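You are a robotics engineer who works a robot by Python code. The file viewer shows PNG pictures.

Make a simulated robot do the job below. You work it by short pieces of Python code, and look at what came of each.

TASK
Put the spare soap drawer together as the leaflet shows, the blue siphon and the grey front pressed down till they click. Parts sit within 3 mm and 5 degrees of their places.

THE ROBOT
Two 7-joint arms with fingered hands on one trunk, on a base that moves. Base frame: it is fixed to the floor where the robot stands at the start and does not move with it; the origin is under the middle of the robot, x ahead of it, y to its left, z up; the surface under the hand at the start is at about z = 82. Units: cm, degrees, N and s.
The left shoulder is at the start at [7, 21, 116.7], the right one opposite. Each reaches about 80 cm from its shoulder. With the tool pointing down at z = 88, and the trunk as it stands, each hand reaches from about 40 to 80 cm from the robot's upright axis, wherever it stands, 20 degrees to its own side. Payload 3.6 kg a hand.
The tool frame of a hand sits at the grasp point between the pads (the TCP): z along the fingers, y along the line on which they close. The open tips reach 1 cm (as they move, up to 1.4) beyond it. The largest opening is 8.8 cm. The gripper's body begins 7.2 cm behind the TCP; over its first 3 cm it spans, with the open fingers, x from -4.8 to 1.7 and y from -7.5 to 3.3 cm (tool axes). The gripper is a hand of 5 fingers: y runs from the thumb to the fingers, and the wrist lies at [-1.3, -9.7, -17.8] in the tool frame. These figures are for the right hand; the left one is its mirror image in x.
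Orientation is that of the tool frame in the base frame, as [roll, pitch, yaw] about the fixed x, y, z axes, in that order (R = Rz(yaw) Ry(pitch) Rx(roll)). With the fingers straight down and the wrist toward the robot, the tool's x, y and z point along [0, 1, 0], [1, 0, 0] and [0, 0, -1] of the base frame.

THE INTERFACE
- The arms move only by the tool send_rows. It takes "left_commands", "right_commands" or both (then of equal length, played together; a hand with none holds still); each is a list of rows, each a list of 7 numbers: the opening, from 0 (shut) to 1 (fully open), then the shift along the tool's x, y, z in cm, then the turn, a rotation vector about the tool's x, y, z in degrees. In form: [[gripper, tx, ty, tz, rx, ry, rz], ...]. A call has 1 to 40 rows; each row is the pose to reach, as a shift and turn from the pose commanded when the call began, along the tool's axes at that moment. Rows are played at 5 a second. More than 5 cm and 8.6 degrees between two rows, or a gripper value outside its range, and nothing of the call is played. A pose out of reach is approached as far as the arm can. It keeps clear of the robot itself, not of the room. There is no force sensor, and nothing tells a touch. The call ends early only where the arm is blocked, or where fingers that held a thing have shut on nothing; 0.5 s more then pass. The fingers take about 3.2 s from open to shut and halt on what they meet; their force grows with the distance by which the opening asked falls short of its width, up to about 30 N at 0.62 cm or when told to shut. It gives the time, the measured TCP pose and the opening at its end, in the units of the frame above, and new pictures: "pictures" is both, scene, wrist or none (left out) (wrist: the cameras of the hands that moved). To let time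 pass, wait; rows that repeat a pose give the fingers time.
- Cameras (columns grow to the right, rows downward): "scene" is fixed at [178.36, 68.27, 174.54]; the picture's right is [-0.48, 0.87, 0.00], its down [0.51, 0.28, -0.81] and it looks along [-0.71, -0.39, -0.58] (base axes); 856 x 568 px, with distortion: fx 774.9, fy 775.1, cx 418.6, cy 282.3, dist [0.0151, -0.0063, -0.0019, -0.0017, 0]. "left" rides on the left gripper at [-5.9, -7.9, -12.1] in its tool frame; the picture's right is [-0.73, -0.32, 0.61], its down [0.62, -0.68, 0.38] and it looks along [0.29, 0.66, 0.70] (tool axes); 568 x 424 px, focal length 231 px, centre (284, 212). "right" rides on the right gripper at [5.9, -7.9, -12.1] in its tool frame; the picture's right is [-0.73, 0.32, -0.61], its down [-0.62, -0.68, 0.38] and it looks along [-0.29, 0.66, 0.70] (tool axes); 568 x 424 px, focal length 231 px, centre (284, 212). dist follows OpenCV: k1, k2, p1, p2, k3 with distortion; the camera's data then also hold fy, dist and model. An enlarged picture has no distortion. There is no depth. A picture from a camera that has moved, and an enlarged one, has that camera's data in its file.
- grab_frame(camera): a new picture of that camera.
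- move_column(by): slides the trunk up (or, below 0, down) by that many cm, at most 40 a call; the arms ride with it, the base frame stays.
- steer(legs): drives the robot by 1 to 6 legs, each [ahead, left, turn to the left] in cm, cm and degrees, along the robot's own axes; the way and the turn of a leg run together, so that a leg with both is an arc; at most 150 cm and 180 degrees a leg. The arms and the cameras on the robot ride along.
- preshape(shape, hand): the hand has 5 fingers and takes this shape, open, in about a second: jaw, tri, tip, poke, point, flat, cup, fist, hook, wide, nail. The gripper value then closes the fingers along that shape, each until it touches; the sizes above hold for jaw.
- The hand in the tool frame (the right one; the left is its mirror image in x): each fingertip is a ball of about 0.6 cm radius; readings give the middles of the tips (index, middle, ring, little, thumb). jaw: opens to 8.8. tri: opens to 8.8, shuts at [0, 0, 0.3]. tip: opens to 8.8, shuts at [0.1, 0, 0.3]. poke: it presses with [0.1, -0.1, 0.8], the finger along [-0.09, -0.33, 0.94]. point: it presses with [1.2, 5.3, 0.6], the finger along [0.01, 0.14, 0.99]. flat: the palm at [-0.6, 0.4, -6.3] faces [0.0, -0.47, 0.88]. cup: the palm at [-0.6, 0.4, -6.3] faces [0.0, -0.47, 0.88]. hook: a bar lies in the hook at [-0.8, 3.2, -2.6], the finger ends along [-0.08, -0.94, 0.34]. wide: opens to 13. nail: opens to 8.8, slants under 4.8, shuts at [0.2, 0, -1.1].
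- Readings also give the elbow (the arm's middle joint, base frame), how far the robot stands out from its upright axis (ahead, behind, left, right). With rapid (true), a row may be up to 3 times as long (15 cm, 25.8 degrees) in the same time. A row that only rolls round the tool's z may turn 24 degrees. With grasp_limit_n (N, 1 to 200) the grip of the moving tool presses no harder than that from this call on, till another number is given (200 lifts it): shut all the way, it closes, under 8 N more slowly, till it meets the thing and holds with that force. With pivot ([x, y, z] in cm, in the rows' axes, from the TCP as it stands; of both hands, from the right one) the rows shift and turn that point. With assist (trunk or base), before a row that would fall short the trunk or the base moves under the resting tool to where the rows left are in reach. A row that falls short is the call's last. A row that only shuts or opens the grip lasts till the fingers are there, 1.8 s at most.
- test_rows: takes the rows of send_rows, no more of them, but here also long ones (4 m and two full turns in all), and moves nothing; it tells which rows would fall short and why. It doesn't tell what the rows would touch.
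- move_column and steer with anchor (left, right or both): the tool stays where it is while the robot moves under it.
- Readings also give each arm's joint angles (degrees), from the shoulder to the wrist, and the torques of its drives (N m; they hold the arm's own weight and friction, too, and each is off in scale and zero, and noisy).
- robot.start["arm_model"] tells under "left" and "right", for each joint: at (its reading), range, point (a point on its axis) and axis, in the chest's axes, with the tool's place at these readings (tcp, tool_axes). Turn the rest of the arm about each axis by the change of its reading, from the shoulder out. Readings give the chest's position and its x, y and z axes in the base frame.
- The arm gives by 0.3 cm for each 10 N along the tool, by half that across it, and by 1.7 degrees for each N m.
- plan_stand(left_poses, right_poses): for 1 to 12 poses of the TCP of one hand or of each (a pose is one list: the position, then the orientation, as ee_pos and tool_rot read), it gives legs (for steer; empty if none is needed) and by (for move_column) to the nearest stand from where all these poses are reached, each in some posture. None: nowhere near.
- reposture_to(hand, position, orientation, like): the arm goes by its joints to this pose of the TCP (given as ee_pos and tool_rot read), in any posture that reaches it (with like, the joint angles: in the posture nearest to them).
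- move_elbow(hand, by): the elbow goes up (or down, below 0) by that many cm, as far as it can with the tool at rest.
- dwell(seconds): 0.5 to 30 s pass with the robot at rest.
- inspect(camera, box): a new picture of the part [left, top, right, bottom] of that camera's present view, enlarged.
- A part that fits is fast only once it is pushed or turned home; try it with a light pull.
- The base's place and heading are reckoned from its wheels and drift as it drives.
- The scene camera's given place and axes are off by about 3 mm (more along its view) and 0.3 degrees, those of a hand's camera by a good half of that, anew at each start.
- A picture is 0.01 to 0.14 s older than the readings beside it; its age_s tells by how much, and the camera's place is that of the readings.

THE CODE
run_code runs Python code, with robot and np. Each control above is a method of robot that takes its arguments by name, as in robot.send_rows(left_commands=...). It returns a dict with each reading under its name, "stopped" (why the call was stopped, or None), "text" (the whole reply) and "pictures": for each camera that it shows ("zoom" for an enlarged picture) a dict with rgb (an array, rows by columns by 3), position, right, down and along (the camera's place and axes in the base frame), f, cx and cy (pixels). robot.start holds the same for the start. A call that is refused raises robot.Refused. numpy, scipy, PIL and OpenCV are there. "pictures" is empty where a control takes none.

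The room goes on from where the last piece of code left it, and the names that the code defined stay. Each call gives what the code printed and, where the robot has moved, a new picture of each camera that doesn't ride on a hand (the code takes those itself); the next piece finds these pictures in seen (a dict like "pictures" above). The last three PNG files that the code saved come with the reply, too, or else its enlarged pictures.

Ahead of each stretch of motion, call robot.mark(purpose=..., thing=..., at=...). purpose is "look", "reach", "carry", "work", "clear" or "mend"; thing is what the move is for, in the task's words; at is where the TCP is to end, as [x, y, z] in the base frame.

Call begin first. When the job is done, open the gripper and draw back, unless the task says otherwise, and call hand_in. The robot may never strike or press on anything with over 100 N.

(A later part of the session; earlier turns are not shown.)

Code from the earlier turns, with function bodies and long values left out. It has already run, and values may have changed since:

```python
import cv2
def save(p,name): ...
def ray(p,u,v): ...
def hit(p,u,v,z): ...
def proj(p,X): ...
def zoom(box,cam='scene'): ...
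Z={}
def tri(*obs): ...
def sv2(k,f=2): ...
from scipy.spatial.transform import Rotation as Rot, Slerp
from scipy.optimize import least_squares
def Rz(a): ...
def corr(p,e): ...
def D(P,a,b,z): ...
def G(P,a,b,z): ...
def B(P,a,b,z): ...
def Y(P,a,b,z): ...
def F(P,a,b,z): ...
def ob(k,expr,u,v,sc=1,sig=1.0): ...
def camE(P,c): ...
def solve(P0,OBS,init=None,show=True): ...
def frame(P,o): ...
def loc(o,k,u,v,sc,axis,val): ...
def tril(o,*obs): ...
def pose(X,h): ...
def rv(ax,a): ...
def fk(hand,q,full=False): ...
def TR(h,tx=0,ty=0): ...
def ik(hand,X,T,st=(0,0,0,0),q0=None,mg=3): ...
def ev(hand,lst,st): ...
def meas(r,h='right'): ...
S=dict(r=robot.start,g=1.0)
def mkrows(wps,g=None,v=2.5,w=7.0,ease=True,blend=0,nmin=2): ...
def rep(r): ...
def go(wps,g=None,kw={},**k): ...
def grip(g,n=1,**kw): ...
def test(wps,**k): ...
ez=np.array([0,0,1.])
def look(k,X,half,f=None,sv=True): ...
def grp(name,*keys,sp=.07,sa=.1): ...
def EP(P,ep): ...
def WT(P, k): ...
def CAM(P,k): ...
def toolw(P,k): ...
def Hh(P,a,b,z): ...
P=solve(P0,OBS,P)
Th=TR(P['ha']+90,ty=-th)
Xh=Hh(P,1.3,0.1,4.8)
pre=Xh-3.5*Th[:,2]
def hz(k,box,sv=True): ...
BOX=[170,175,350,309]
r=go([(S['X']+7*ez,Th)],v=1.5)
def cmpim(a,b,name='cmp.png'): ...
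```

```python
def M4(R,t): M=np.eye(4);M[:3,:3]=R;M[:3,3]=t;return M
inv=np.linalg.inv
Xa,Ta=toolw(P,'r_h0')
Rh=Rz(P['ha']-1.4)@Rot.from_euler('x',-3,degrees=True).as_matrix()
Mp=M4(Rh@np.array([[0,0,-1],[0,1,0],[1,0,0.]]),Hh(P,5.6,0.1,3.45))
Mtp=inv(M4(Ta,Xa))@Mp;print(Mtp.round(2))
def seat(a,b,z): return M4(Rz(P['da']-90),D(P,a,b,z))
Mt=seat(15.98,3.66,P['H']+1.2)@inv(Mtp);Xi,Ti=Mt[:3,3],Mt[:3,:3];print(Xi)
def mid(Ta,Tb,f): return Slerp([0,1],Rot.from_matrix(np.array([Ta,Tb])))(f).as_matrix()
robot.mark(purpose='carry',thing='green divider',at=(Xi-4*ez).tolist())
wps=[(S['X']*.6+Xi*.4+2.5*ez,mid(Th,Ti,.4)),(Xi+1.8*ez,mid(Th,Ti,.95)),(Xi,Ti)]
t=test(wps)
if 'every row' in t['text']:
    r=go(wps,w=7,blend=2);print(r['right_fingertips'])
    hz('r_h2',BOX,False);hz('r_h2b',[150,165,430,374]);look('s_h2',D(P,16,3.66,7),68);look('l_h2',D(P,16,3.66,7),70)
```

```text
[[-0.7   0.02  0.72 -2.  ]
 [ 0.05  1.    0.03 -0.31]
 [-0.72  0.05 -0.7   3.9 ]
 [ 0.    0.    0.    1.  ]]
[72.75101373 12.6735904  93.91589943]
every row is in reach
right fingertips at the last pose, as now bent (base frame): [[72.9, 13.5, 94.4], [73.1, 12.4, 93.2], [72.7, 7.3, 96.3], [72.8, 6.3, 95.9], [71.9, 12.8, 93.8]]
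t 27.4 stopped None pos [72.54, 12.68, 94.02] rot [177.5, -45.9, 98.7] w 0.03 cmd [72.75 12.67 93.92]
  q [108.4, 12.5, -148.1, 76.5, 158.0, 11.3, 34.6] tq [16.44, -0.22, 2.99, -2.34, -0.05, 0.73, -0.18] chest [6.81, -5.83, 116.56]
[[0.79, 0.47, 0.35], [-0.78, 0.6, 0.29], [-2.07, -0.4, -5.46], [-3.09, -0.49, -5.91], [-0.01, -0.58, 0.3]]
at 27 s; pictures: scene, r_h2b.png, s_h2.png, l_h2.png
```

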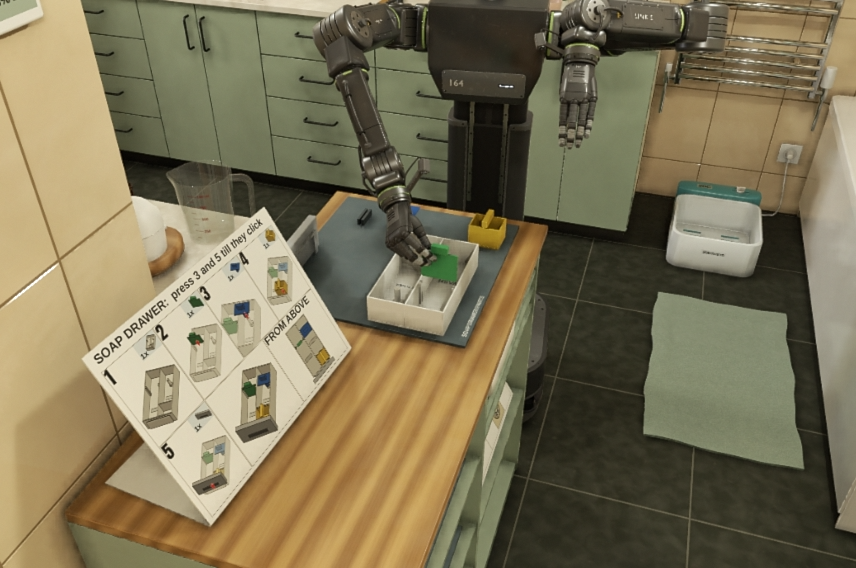

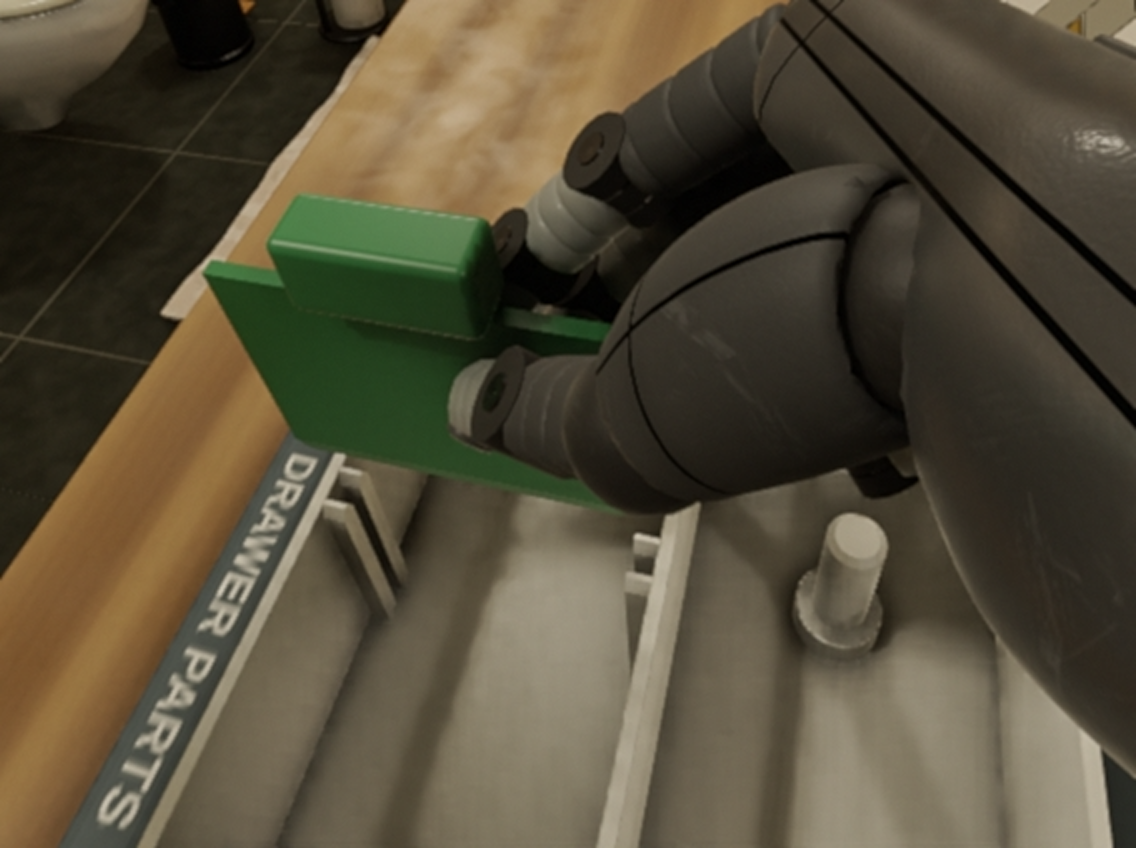

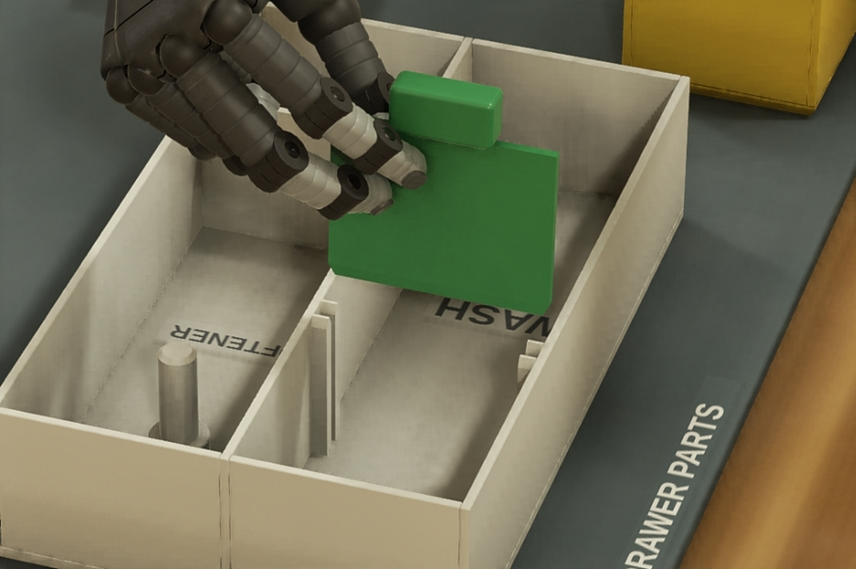

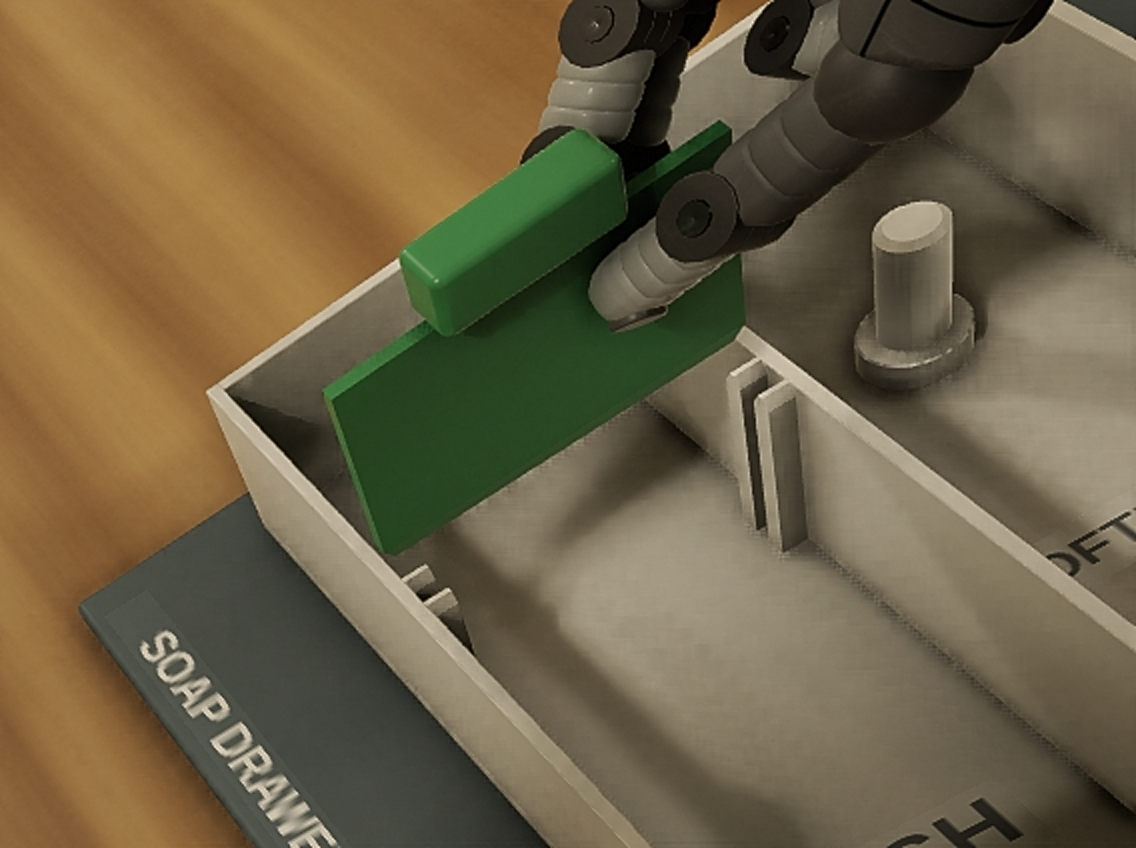

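```python
def MD(): return M4(Rz(P['da']),D(P,0,0,0))
def fitpart(x0,part,fix,prior=(2,2,2,8,8,8)):
    # part/fix: {key:[(point,u,v) or (pointA,pointB,u,v)]}; coordinates of the saved picture; pose in the drawer frame
    keys=list(part);base={k:CAM(P,k) for k in keys};Md=MD();x0=np.array(x0,float)
    def one(c,M,o,sc):
        f=lambda p:proj(c,M[:3,:3]@np.array(p,float)+M[:3,3])*sc
        if len(o)==3: return f(o[0])-o[1:]
        a,b=f(o[0]),f(o[1]);n=np.array([b[1]-a[1],a[0]-b[0]]);n/=np.linalg.norm(n);return np.array([n@(a-o[2:]),0])
    def res(x,show=False):
        M=Md@M4(Rot.from_rotvec(np.radians(x[3:6])).as_matrix(),x[:3]);out=[(x[:6]-x0)/prior]
        for i,k in enumerate(keys):
            e=x[6+6*i:12+6*i];c=corr(base[k],e);sc=1 if k[0]=='s' else 2
            out.append(e/([.03]*3+[.01]*3 if k[0]=='s' else [.08]*3+[.1]*3))
            for MM,L in ((M,part[k]),(Md,fix.get(k,[]))):
                rr=[one(c,MM,o,sc) for o in L];out+=[a/(1.2 if sc==1 else 1.8) for a in rr]
                if show: print(k,[a.round(0).tolist() for a in rr])
        return np.concatenate(out)
    r=least_squares(res,np.r_[x0,np.zeros(6*len(keys))],loss='soft_l1',f_scale=1.5);res(r.x,True)
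    sd=np.sqrt(np.diag(inv(r.jac.T@r.jac)));print('pose',r.x[:6].round(2),'sd',sd[:6].round(2))
    return Md@M4(Rot.from_rotvec(np.radians(r.x[3:6])).as_matrix(),r.x[:3])
L_,W_,H_=P['L'],P['W'],P['H'];peg=(P['pa'],P['pb'],P['ph'])
part={'s_h2':[((.15,3.45,5.6),558,157),((-.15,3.45,5.6),560,152),((.15,3.45,.3),552,305),((.15,-3.45,.3),329,264),((0,-3,0),(0,3,0),440,294),((.15,-3.45,0),(.15,-3.45,5),329,235)],
 'l_h2':[((.15,3.45,5.6),323,392),((-.15,3.45,5.6),332,400),((.15,-3.45,5.6),720,120),((-.15,-3.45,5.6),732,128),((-.15,-3.45,.3),745,325),((-.15,3.45,.3),385,552)],
 'r_h2b':[((.15,3.45,5.6),212,260),((-.15,3.45,5.6),204,274),((-.15,3.45,.3),294,436),((.15,3.45,5.6),(.15,-3.45,5.6),590,321),((0,-3,0),(0,3,0),560,501),((0,-3,0),(0,3,0),400,466)]}
fix={'s_h2':[(peg,177,353),((0,W_/2,H_),690,77),((L_,W_/2,H_),471,510),((16.5,.63,H_),328,319),((15.47,.63,H_),339,302)],
 'l_h2':[(peg,913,222),((L_,W_/2,H_),206,391),((15.45,.63,.3),783,552)],
 'r_h2b':[(peg,858,537),((15.47,.63,H_),626,593),((16.5,.63,H_),635,533),((15.47,6.68,H_),337,521),((16.5,6.68,H_),364,471)]}
Mp=fitpart([15.98,3.66,6.66,0,0,0],part,fix)
```

```text
s_h2 [[-1.0, -0.0], [0.0, -0.0], [-3.0, 4.0], [0.0, 1.0], [1.0, 0.0], [-1.0, 0.0]]
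s_h2 [[1.0, -3.0], [0.0, 0.0], [-1.0, -0.0], [-0.0, 1.0], [-0.0, -1.0]]
l_h2 [[-0.0, -4.0], [-0.0, -2.0], [-1.0, -1.0], [-1.0, 0.0], [1.0, 1.0], [1.0, 3.0]]
l_h2 [[-1.0, 1.0], [1.0, 0.0], [-0.0, 1.0]]
r_h2b [[-2.0, -0.0], [-3.0, -0.0], [2.0, 6.0], [-2.0, 0.0], [-2.0, 0.0], [-2.0, 0.0]]
r_h2b [[-1.0, 2.0], [-0.0, -10.0], [2.0, 1.0], [6.0, -6.0], [-1.0, 1.0]]
pose [16.08  4.04  6.97 -0.24 -2.62 -0.07] sd [0.03 0.02 0.02 0.2  0.29 0.26]
at 27 s; pictures: none, as the robot has not moved
```

```python
def boxE(a0,a1,b0,b1,z0,z1):
    c=[(a,b,z) for a in (a0,a1) for b in (b0,b1) for z in (z0,z1)]
    return [(c[i],c[j]) for i in range(8) for j in range(i+1,8) if bin(i^j).count('1')==1]
def circ(a,b,z,r,n=24): 
    t=np.linspace(0,2*np.pi,n+1);p=[(a+r*np.cos(x),b+r*np.sin(x),z) for x in t];return list(zip(p[:-1],p[1:]))
def drE(): return boxE(0,L_,-W_/2,W_/2,H_,H_)+boxE(.3,L_-.3,.15,W_/2-.3,H_,H_)+boxE(.3,P['c'],-.15,-W_/2+.3,H_,H_)+circ(*peg,.45)+boxE(15.45,16.52,.15,.63,H_,H_)+boxE(15.45,16.52,6.68,7.17,H_,H_)
def over(k,items,name=None,f=2,crop=None):
    im=cv2.resize(Z[k]['rgb'],None,fx=f,fy=f,interpolation=cv2.INTER_CUBIC);c=CAM(P,k)
    for M,E,col in items:
        for a,b in E:
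            p=(proj(c,np.array([a,b],float)@M[:3,:3].T+M[:3,3])*f-.5)*16
            if np.abs(p).max()<1e6: cv2.line(im,tuple(int(x) for x in p[0]),tuple(int(x) for x in p[1]),col,1,cv2.LINE_AA,4)
    if crop: im=im[crop[1]*f:crop[3]*f,crop[0]*f:crop[2]*f]
    save(im,(name or 'o_'+k)+'.png')
gE=boxE(-.15,.15,-3.45,3.45,.4,5.6)+[((0,-3.2,0),(0,3.2,0))]
for k in part: part[k]=[((o[0][0],o[0][1],.42),)+o[1:] if (len(o)==3 and o[0][2]==.3) else o for o in part[k]]
fix['r_h2b']=[(peg,858,537),((15.45,.63,H_),626,581),((16.52,.63,H_),635,533),((16.52,6.68,H_),364,471),((0,.15,H_),(20,.15,H_),600,830),((0,W_/2,H_),(20,W_/2,H_),147,830)]
Mp=fitpart([15.98,3.66,6.66,0,0,0],part,fix)
for k in part: over(k,[(MD(),drE(),(0,0,255)),(Mp,gE,(255,0,0))],crop=(130,50,700,520) if k[0]=='s' else None)
```

```text
s_h2 [[-1.0, 0.0], [-0.0, 0.0], [-2.0, 1.0], [1.0, -0.0], [0.0, 0.0], [-1.0, 0.0]]
s_h2 [[1.0, -3.0], [0.0, 0.0], [-1.0, -0.0], [-0.0, 1.0], [-0.0, -0.0]]
l_h2 [[1.0, -3.0], [1.0, -2.0], [-1.0, 0.0], [-1.0, 1.0], [0.0, -1.0], [0.0, 2.0]]
l_h2 [[-1.0, 0.0], [1.0, 0.0], [-0.0, 1.0]]
r_h2b [[-0.0, 0.0], [-2.0, -0.0], [-0.0, 3.0], [-1.0, 0.0], [-2.0, 0.0], [-1.0, 0.0]]
r_h2b [[-1.0, 1.0], [-0.0, 1.0], [2.0, -2.0], [-0.0, -2.0], [-0.0, 0.0], [-0.0, 0.0]]
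pose [ 1.606e+01  4.050e+00  6.920e+00 -1.000e-02 -2.360e+00  2.200e-01] sd [0.02 0.02 0.02 0.18 0.27 0.23]
at 27 s; pictures: o_s_h2.png, o_l_h2.png, o_r_h2b.png
```

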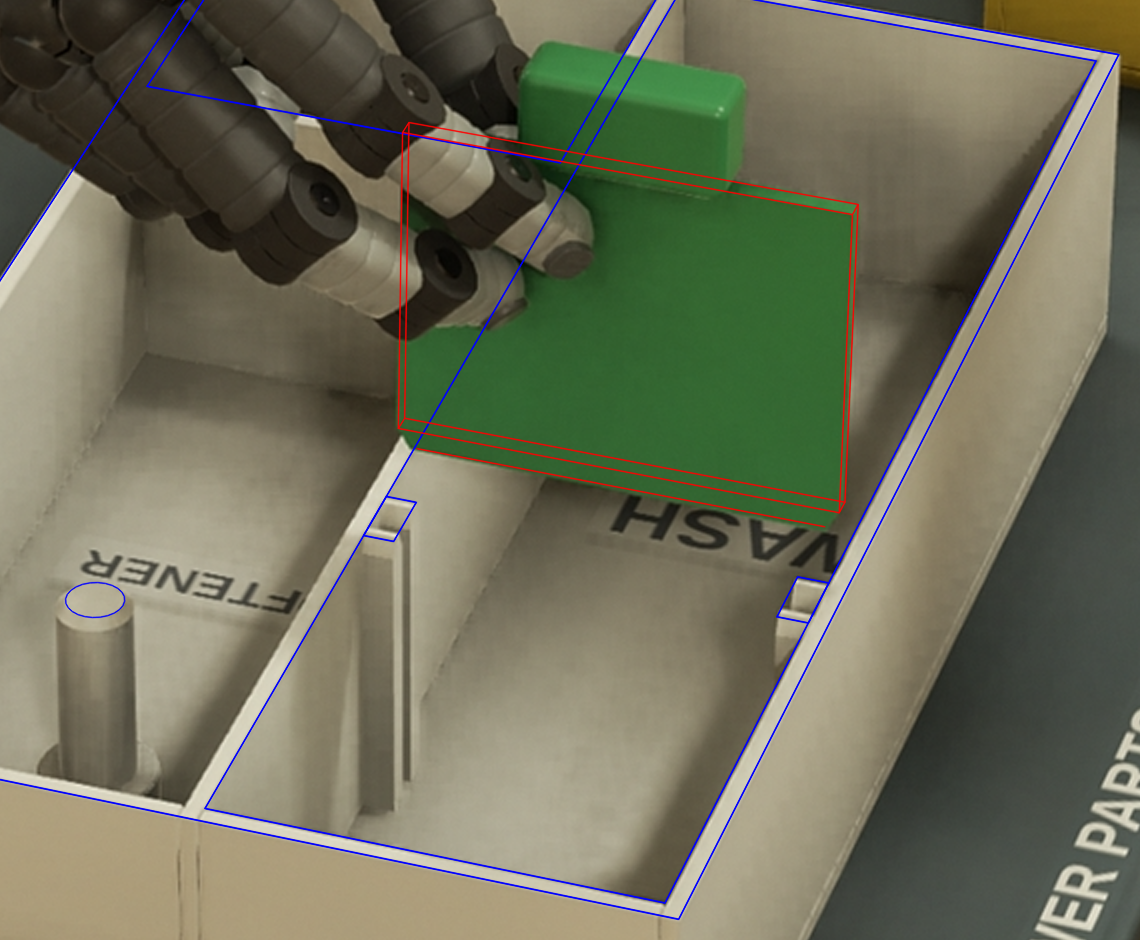

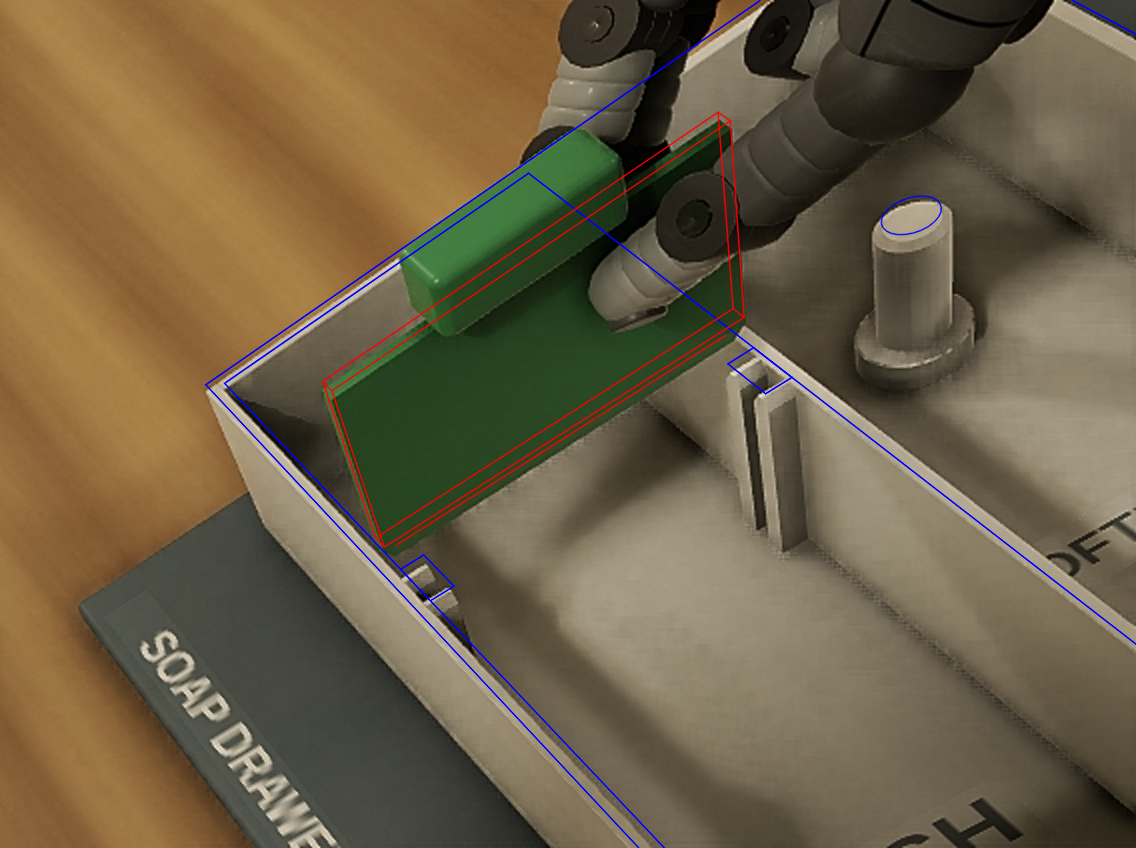

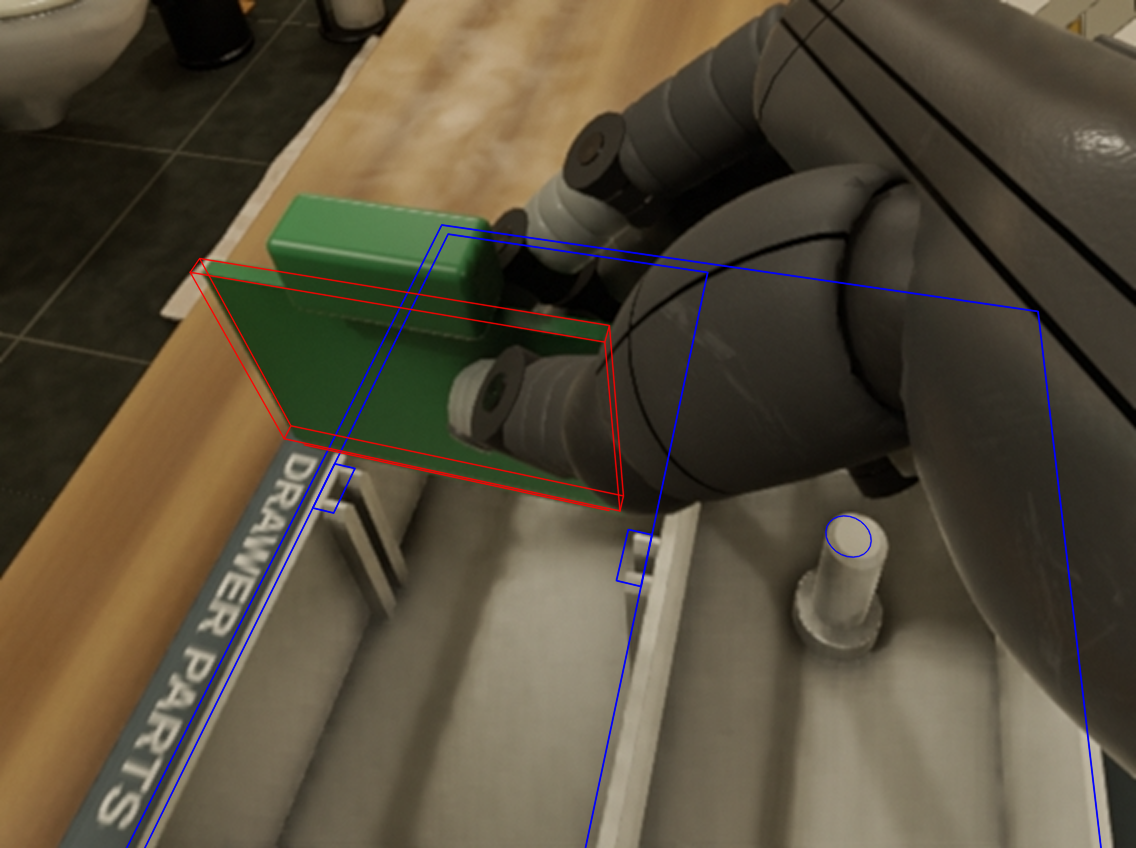

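```python
def shift_to(Mp,a,b,z,rot=(0,0,0)):
    Mg=MD()@M4(Rot.from_rotvec(np.radians(rot)).as_matrix(),[a,b,z]);M=Mg@inv(Mp)@M4(S['T'],S['X']);return M[:3,3],M[:3,:3]
r=go([shift_to(Mp,15.99,3.66,H_+.3)],v=.6,ease=False,nmin=3)
hz('r_h3',[170,200,370,349]);look('s_h3',D(P,16,3.66,7),68);look('l_h3',D(P,16,3.66,7),70)
```

```text
t 28.3 stopped None pos [72.55, 12.3, 92.79] rot [-179.1, -45.8, 96.2] w 0.03 cmd [72.9  12.3  92.74]
  q [106.2, 13.6, -146.5, 74.5, 156.8, 8.4, 34.7] tq [16.66, 0.53, 3.43, -2.63, -0.16, 0.58, -0.12] chest [6.81, -5.83, 116.56]
at 28 s; pictures: scene, r_h3.png, s_h3.png, l_h3.png
```

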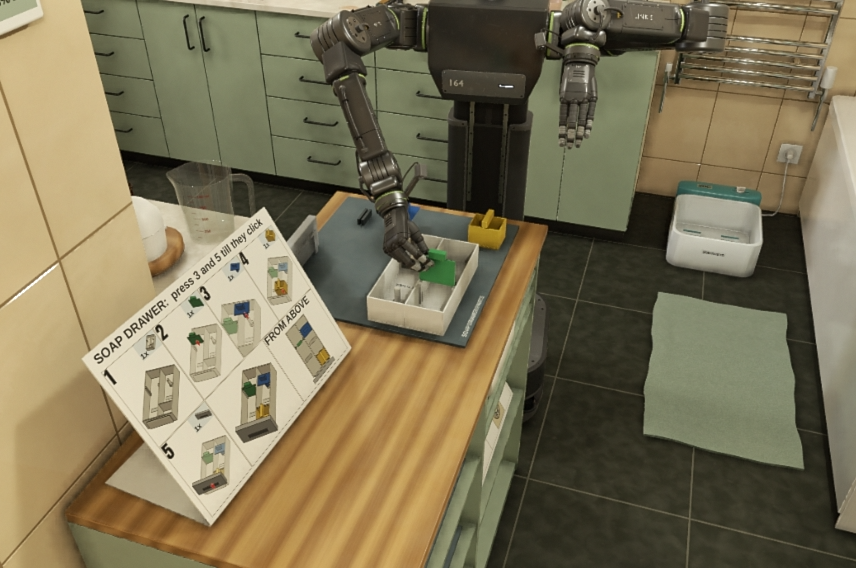

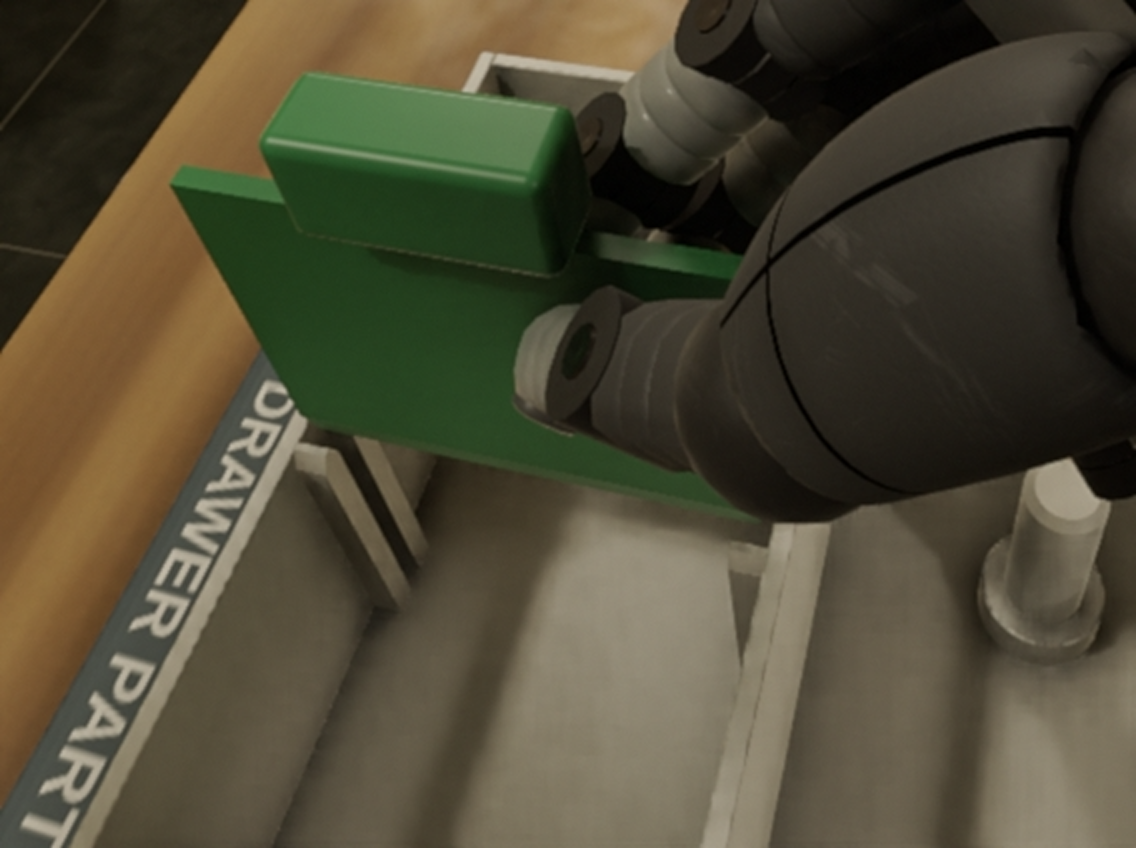

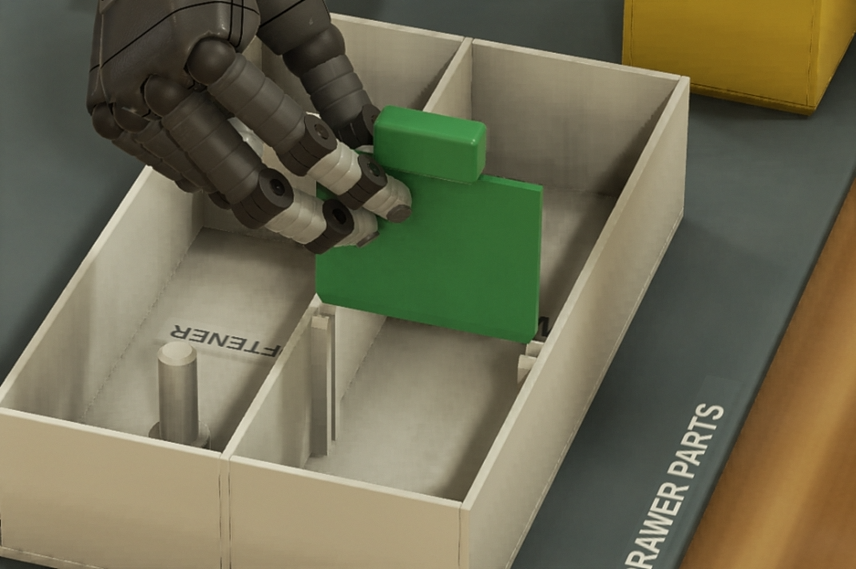

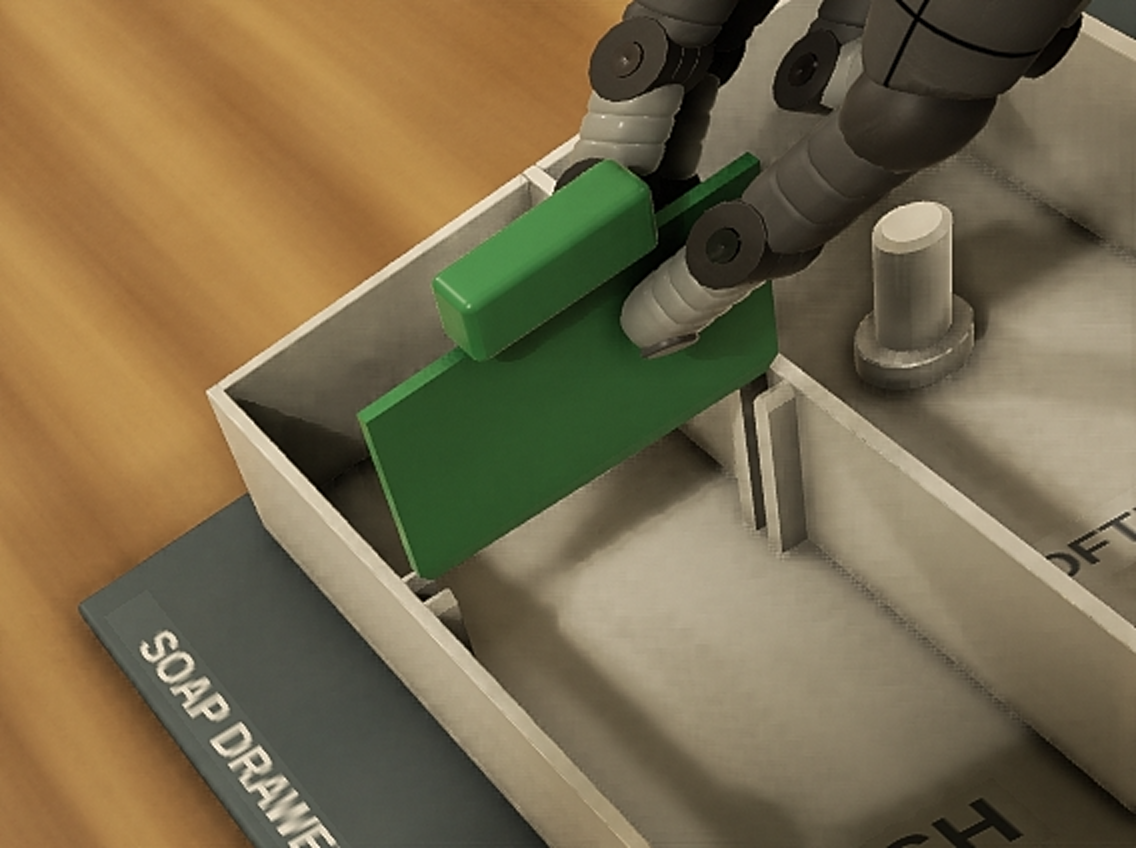

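```python
part={'s_h3':[((.15,3.45,5.6),541,190),((-.15,3.45,5.6),544,185),((.15,3.45,.42),537,334),((.15,-3.45,.42),316,293),((0,-3,0),(0,3,0),430,324)],
 'l_h3':[((.15,3.45,5.6),357,414),((-.15,3.45,5.6),367,423),((.15,-3.45,5.6),748,152),((-.15,-3.45,5.6),760,160),((-.15,-3.45,.42),778,351)],
 'r_h3':[((.15,3.45,5.6),182,166),((-.15,3.45,5.6),170,186),((-.15,3.45,.42),299,412),((0,-3,0),(0,3,0),700,513),((0,-3,0),(0,3,0),450,460)]}
fix={'s_h3':fix['s_h2'],'l_h3':fix['l_h2'],'r_h3':[((L_,W_/2,H_),482,51),((0,.15,H_),(20,.15,H_),704,830),((0,W_/2,H_),(20,W_/2,H_),68,835),(peg,1067,488),((15.45,.63,.3),399,609)]}
Mp=fitpart([15.98,3.66,5.8,0,0,0],part,fix)
e=(inv(MD())@Mp)[:3,3]
if abs(e[0]-15.99)<.2 and abs(e[1]-3.66)<.2:
    X1,T1=shift_to(Mp,15.99,3.66,H_-.1);X2,T2=shift_to(Mp,15.99,3.66,3.0)
    r=go([(X1,T1),(X2,T2)],v=.5,ease=False);print(r['right_fingertips'])
    hz('r_h4',[170,200,370,349],False);cmpim('r_h3','r_h4');look('s_h4',D(P,16,3.66,7),68);look('l_h4',D(P,16,3.66,7),70)
```

```text
s_h3 [[-0.0, 2.0], [-1.0, 1.0], [-1.0, 1.0], [1.0, -1.0], [2.0, 0.0]]
s_h3 [[1.0, -3.0], [0.0, 0.0], [-1.0, -0.0], [-0.0, 1.0], [-0.0, -1.0]]
l_h3 [[2.0, -1.0], [1.0, -1.0], [-0.0, 0.0], [0.0, 0.0], [1.0, 3.0]]
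l_h3 [[-2.0, -1.0], [-0.0, -1.0], [-2.0, -0.0]]
r_h3 [[-0.0, 0.0], [-1.0, -0.0], [-2.0, 5.0], [-5.0, 0.0], [-6.0, 0.0]]
r_h3 [[0.0, -1.0], [2.0, 0.0], [-6.0, 0.0], [-2.0, 0.0], [347.0, 88.0]]
pose [15.89  3.59  5.66 -0.1   0.06  0.17] sd [0.03 0.02 0.02 0.21 0.38 0.3 ]
t 29.9 stopped None pos [72.68, 12.46, 90.16] rot [-179.0, -45.8, 96.1] w 0.03 cmd [72.99 12.38 90.08]
  q [101.6, 13.5, -144.9, 71.6, 154.8, 9.2, 34.2] tq [16.73, -0.14, 3.39, -2.39, -0.09, 0.7, -0.14] chest [6.82, -5.83, 116.56]
[[0.79, 0.47, 0.35], [-0.78, 0.6, 0.29], [-2.07, -0.4, -5.46], [-3.09, -0.49, -5.91], [-0.01, -0.58, 0.3]]
at 30 s; pictures: scene, cmp.png, s_h4.png, l_h4.png
```

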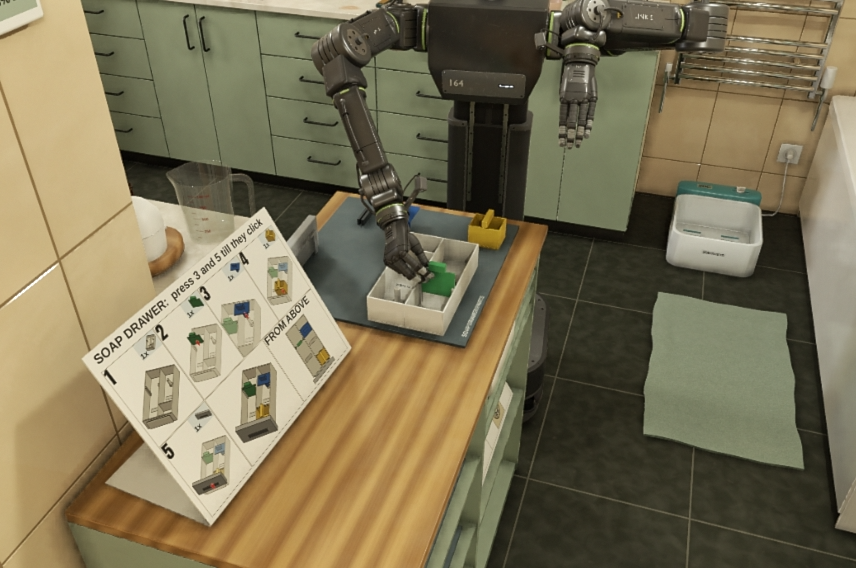

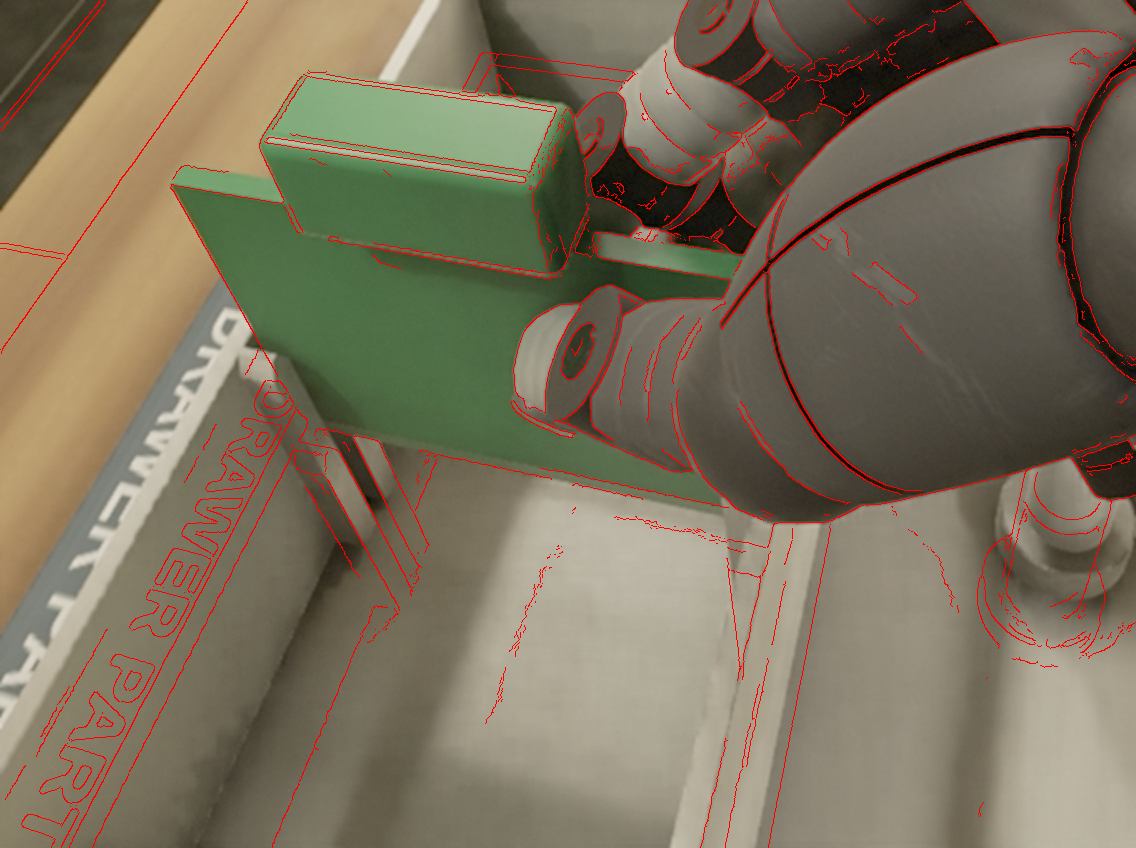

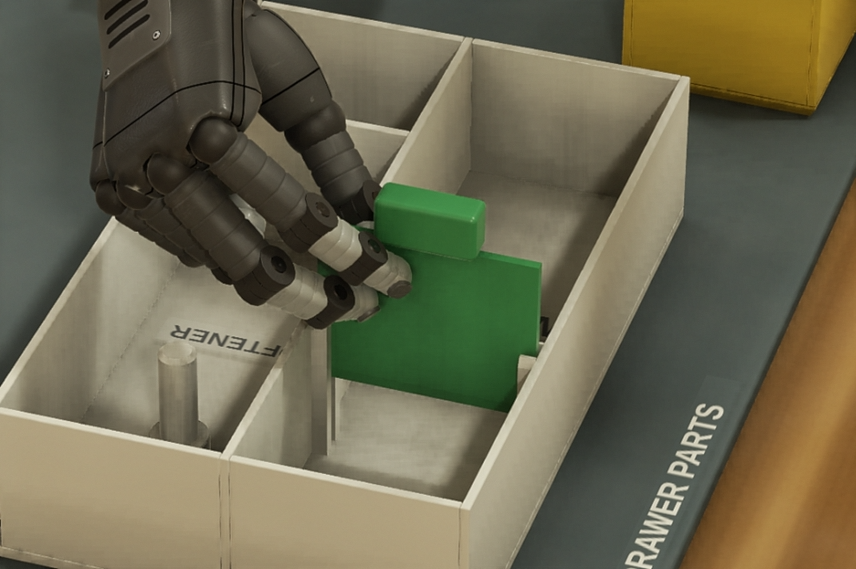

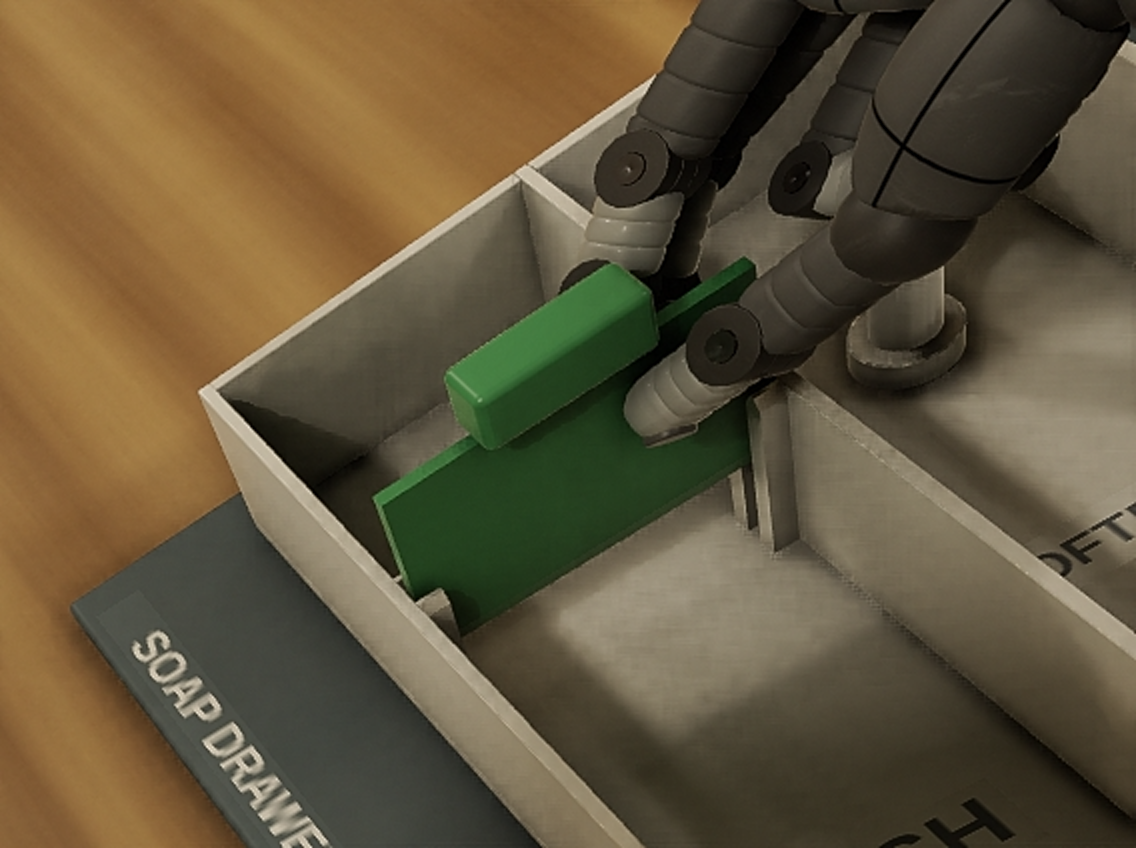

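```python
go([(S['X']-.4*ez,S['T'])],v=.4,ease=False,nmin=1)
robot.mark(purpose='clear',thing='green divider',at=(S['X']+5*ez-2*S['T'][:,2]).tolist())
r=grip(0.3,n=1)
look('s_h5',D(P,16,3.66,7),68);look('l_h5',D(P,16,3.66,7),70)
Mseat=MD()@M4(np.eye(3),[15.99,3.66,.4])
print(proj(CAM(P,'s_h5'),D(P,16.14,7.11,6.0)))
```

```text
t 30.8 stopped None pos [72.71, 12.47, 89.77] rot [-179.0, -45.8, 96.1] w 0.03 cmd [72.99 12.38 89.68]
  q [100.8, 13.6, -144.5, 70.9, 154.4, 9.1, 34.1] tq [16.58, 0.77, 3.33, -2.72, -0.09, 0.63, -0.15] chest [6.8, -5.83, 116.56]
t 32.8 stopped None pos [72.73, 12.46, 89.75] rot [-179.0, -45.8, 96.1] w 2.5 cmd [72.99 12.38 89.68]
  q [100.8, 13.6, -144.5, 70.9, 154.4, 9.1, 34.1] tq [16.89, 0.25, 3.2, -2.11, -0.08, 0.62, -0.16] chest [6.81, -5.83, 116.56]
  tips [[0.79, 1.88, 0.28], [-0.78, 1.89, 0.27], [-2.19, -0.58, -4.68], [-3.07, -0.71, -5.25], [0.01, -1.99, 0.35]]
[536.34347859 339.39282569]
at 33 s; pictures: scene, s_h5.png, l_h5.png
```

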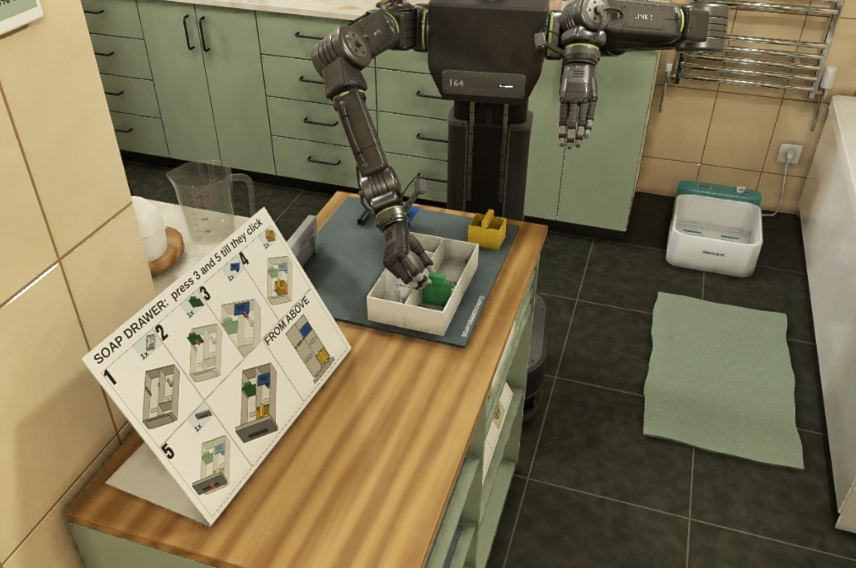

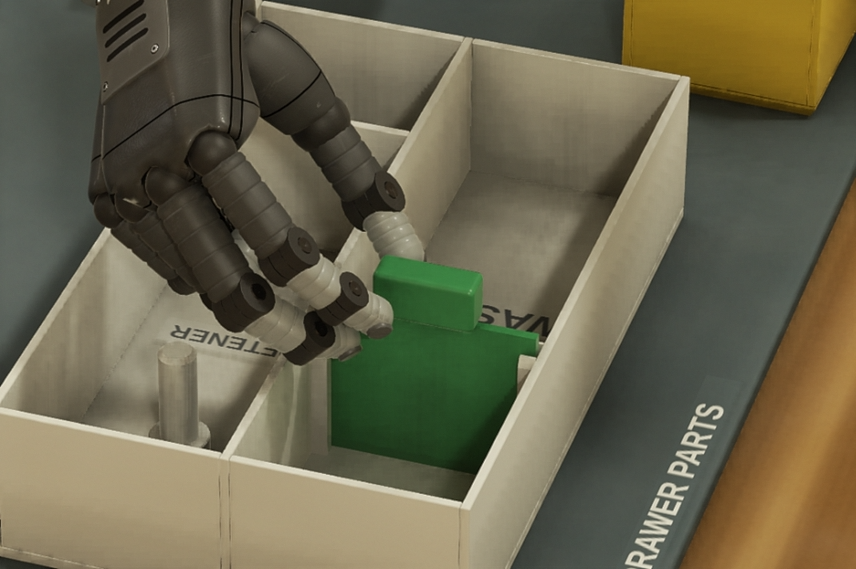

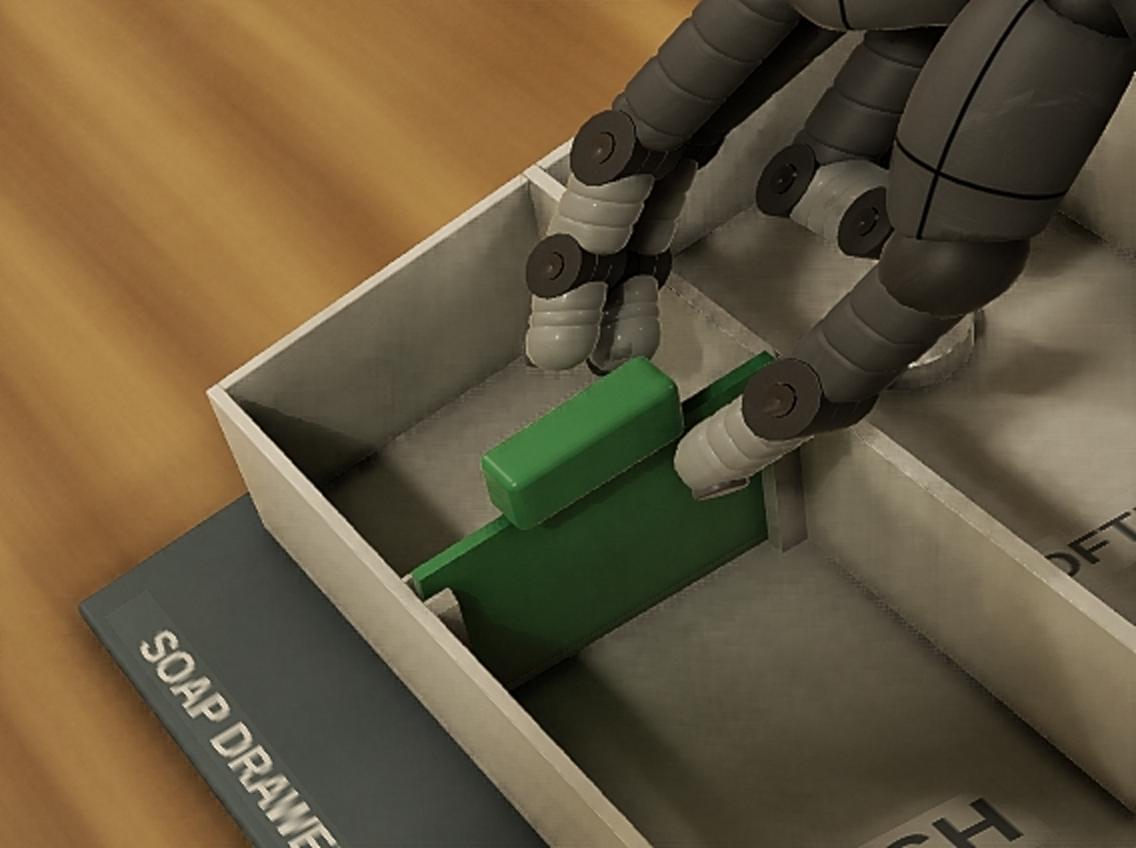

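```python
Tb=TR(P['ba']+90);Xb=B(P,0,0,5.05)
w0=(S['X']+3*ez-2*S['T'][:,2],S['T'])
wps=[w0,(w0[0]*.5+Xb*.5+5*ez,mid(S['T'],Tb,.55)),(Xb+6*ez,Tb),(Xb+2.8*ez,Tb)]
t=test(wps+[(Xb,Tb)],v=3)
if 'every row' in t['text']:
    robot.mark(purpose='reach',thing='blue siphon',at=Xb.tolist())
    r=go(wps,v=2.5,blend=1.5)
    look('r_b6',B(P,0,0,4),90);look('s_b6',B(P,0,0,6),68)
    print(toolw(P,'r_b6')[0])
    cs=[B(P,a*3.4,b*2.21,3.79) for a,b in ((-1,1),(-1,-1),(1,-1),(1,1))]
    print((2*proj(CAM(P,'r_b6'),cs)).round(),proj(CAM(P,'s_b6'),cs).round())
```

```text
every row is in reach
right fingertips at the last pose, as now bent (base frame): [[48.4, -3.8, 87.9], [50.0, -3.5, 87.9], [51.7, -5.8, 92.9], [52.7, -5.7, 93.4], [49.9, -7.5, 87.9]]
t 37.4 stopped None pos [49.47, -5.55, 91.16] rot [-180.0, -0.2, -170.5] w 2.5 cmd [49.71 -5.56 90.95]
  q [105.3, 56.3, -123.4, 121.2, 106.5, -34.2, -31.7] tq [10.51, -0.91, 4.88, 0.54, 0.15, 0.41, -0.15] chest [6.77, -5.98, 116.6]
[49.50575479 -5.39970031 91.16947893]
[[430. 137.]
 [225. 436.]
 [702. 741.]
 [820. 427.]] [[523. 306.]
 [407. 286.]
 [341. 378.]
 [460. 399.]]
at 37 s; pictures: scene, r_b6.png, s_b6.png
```

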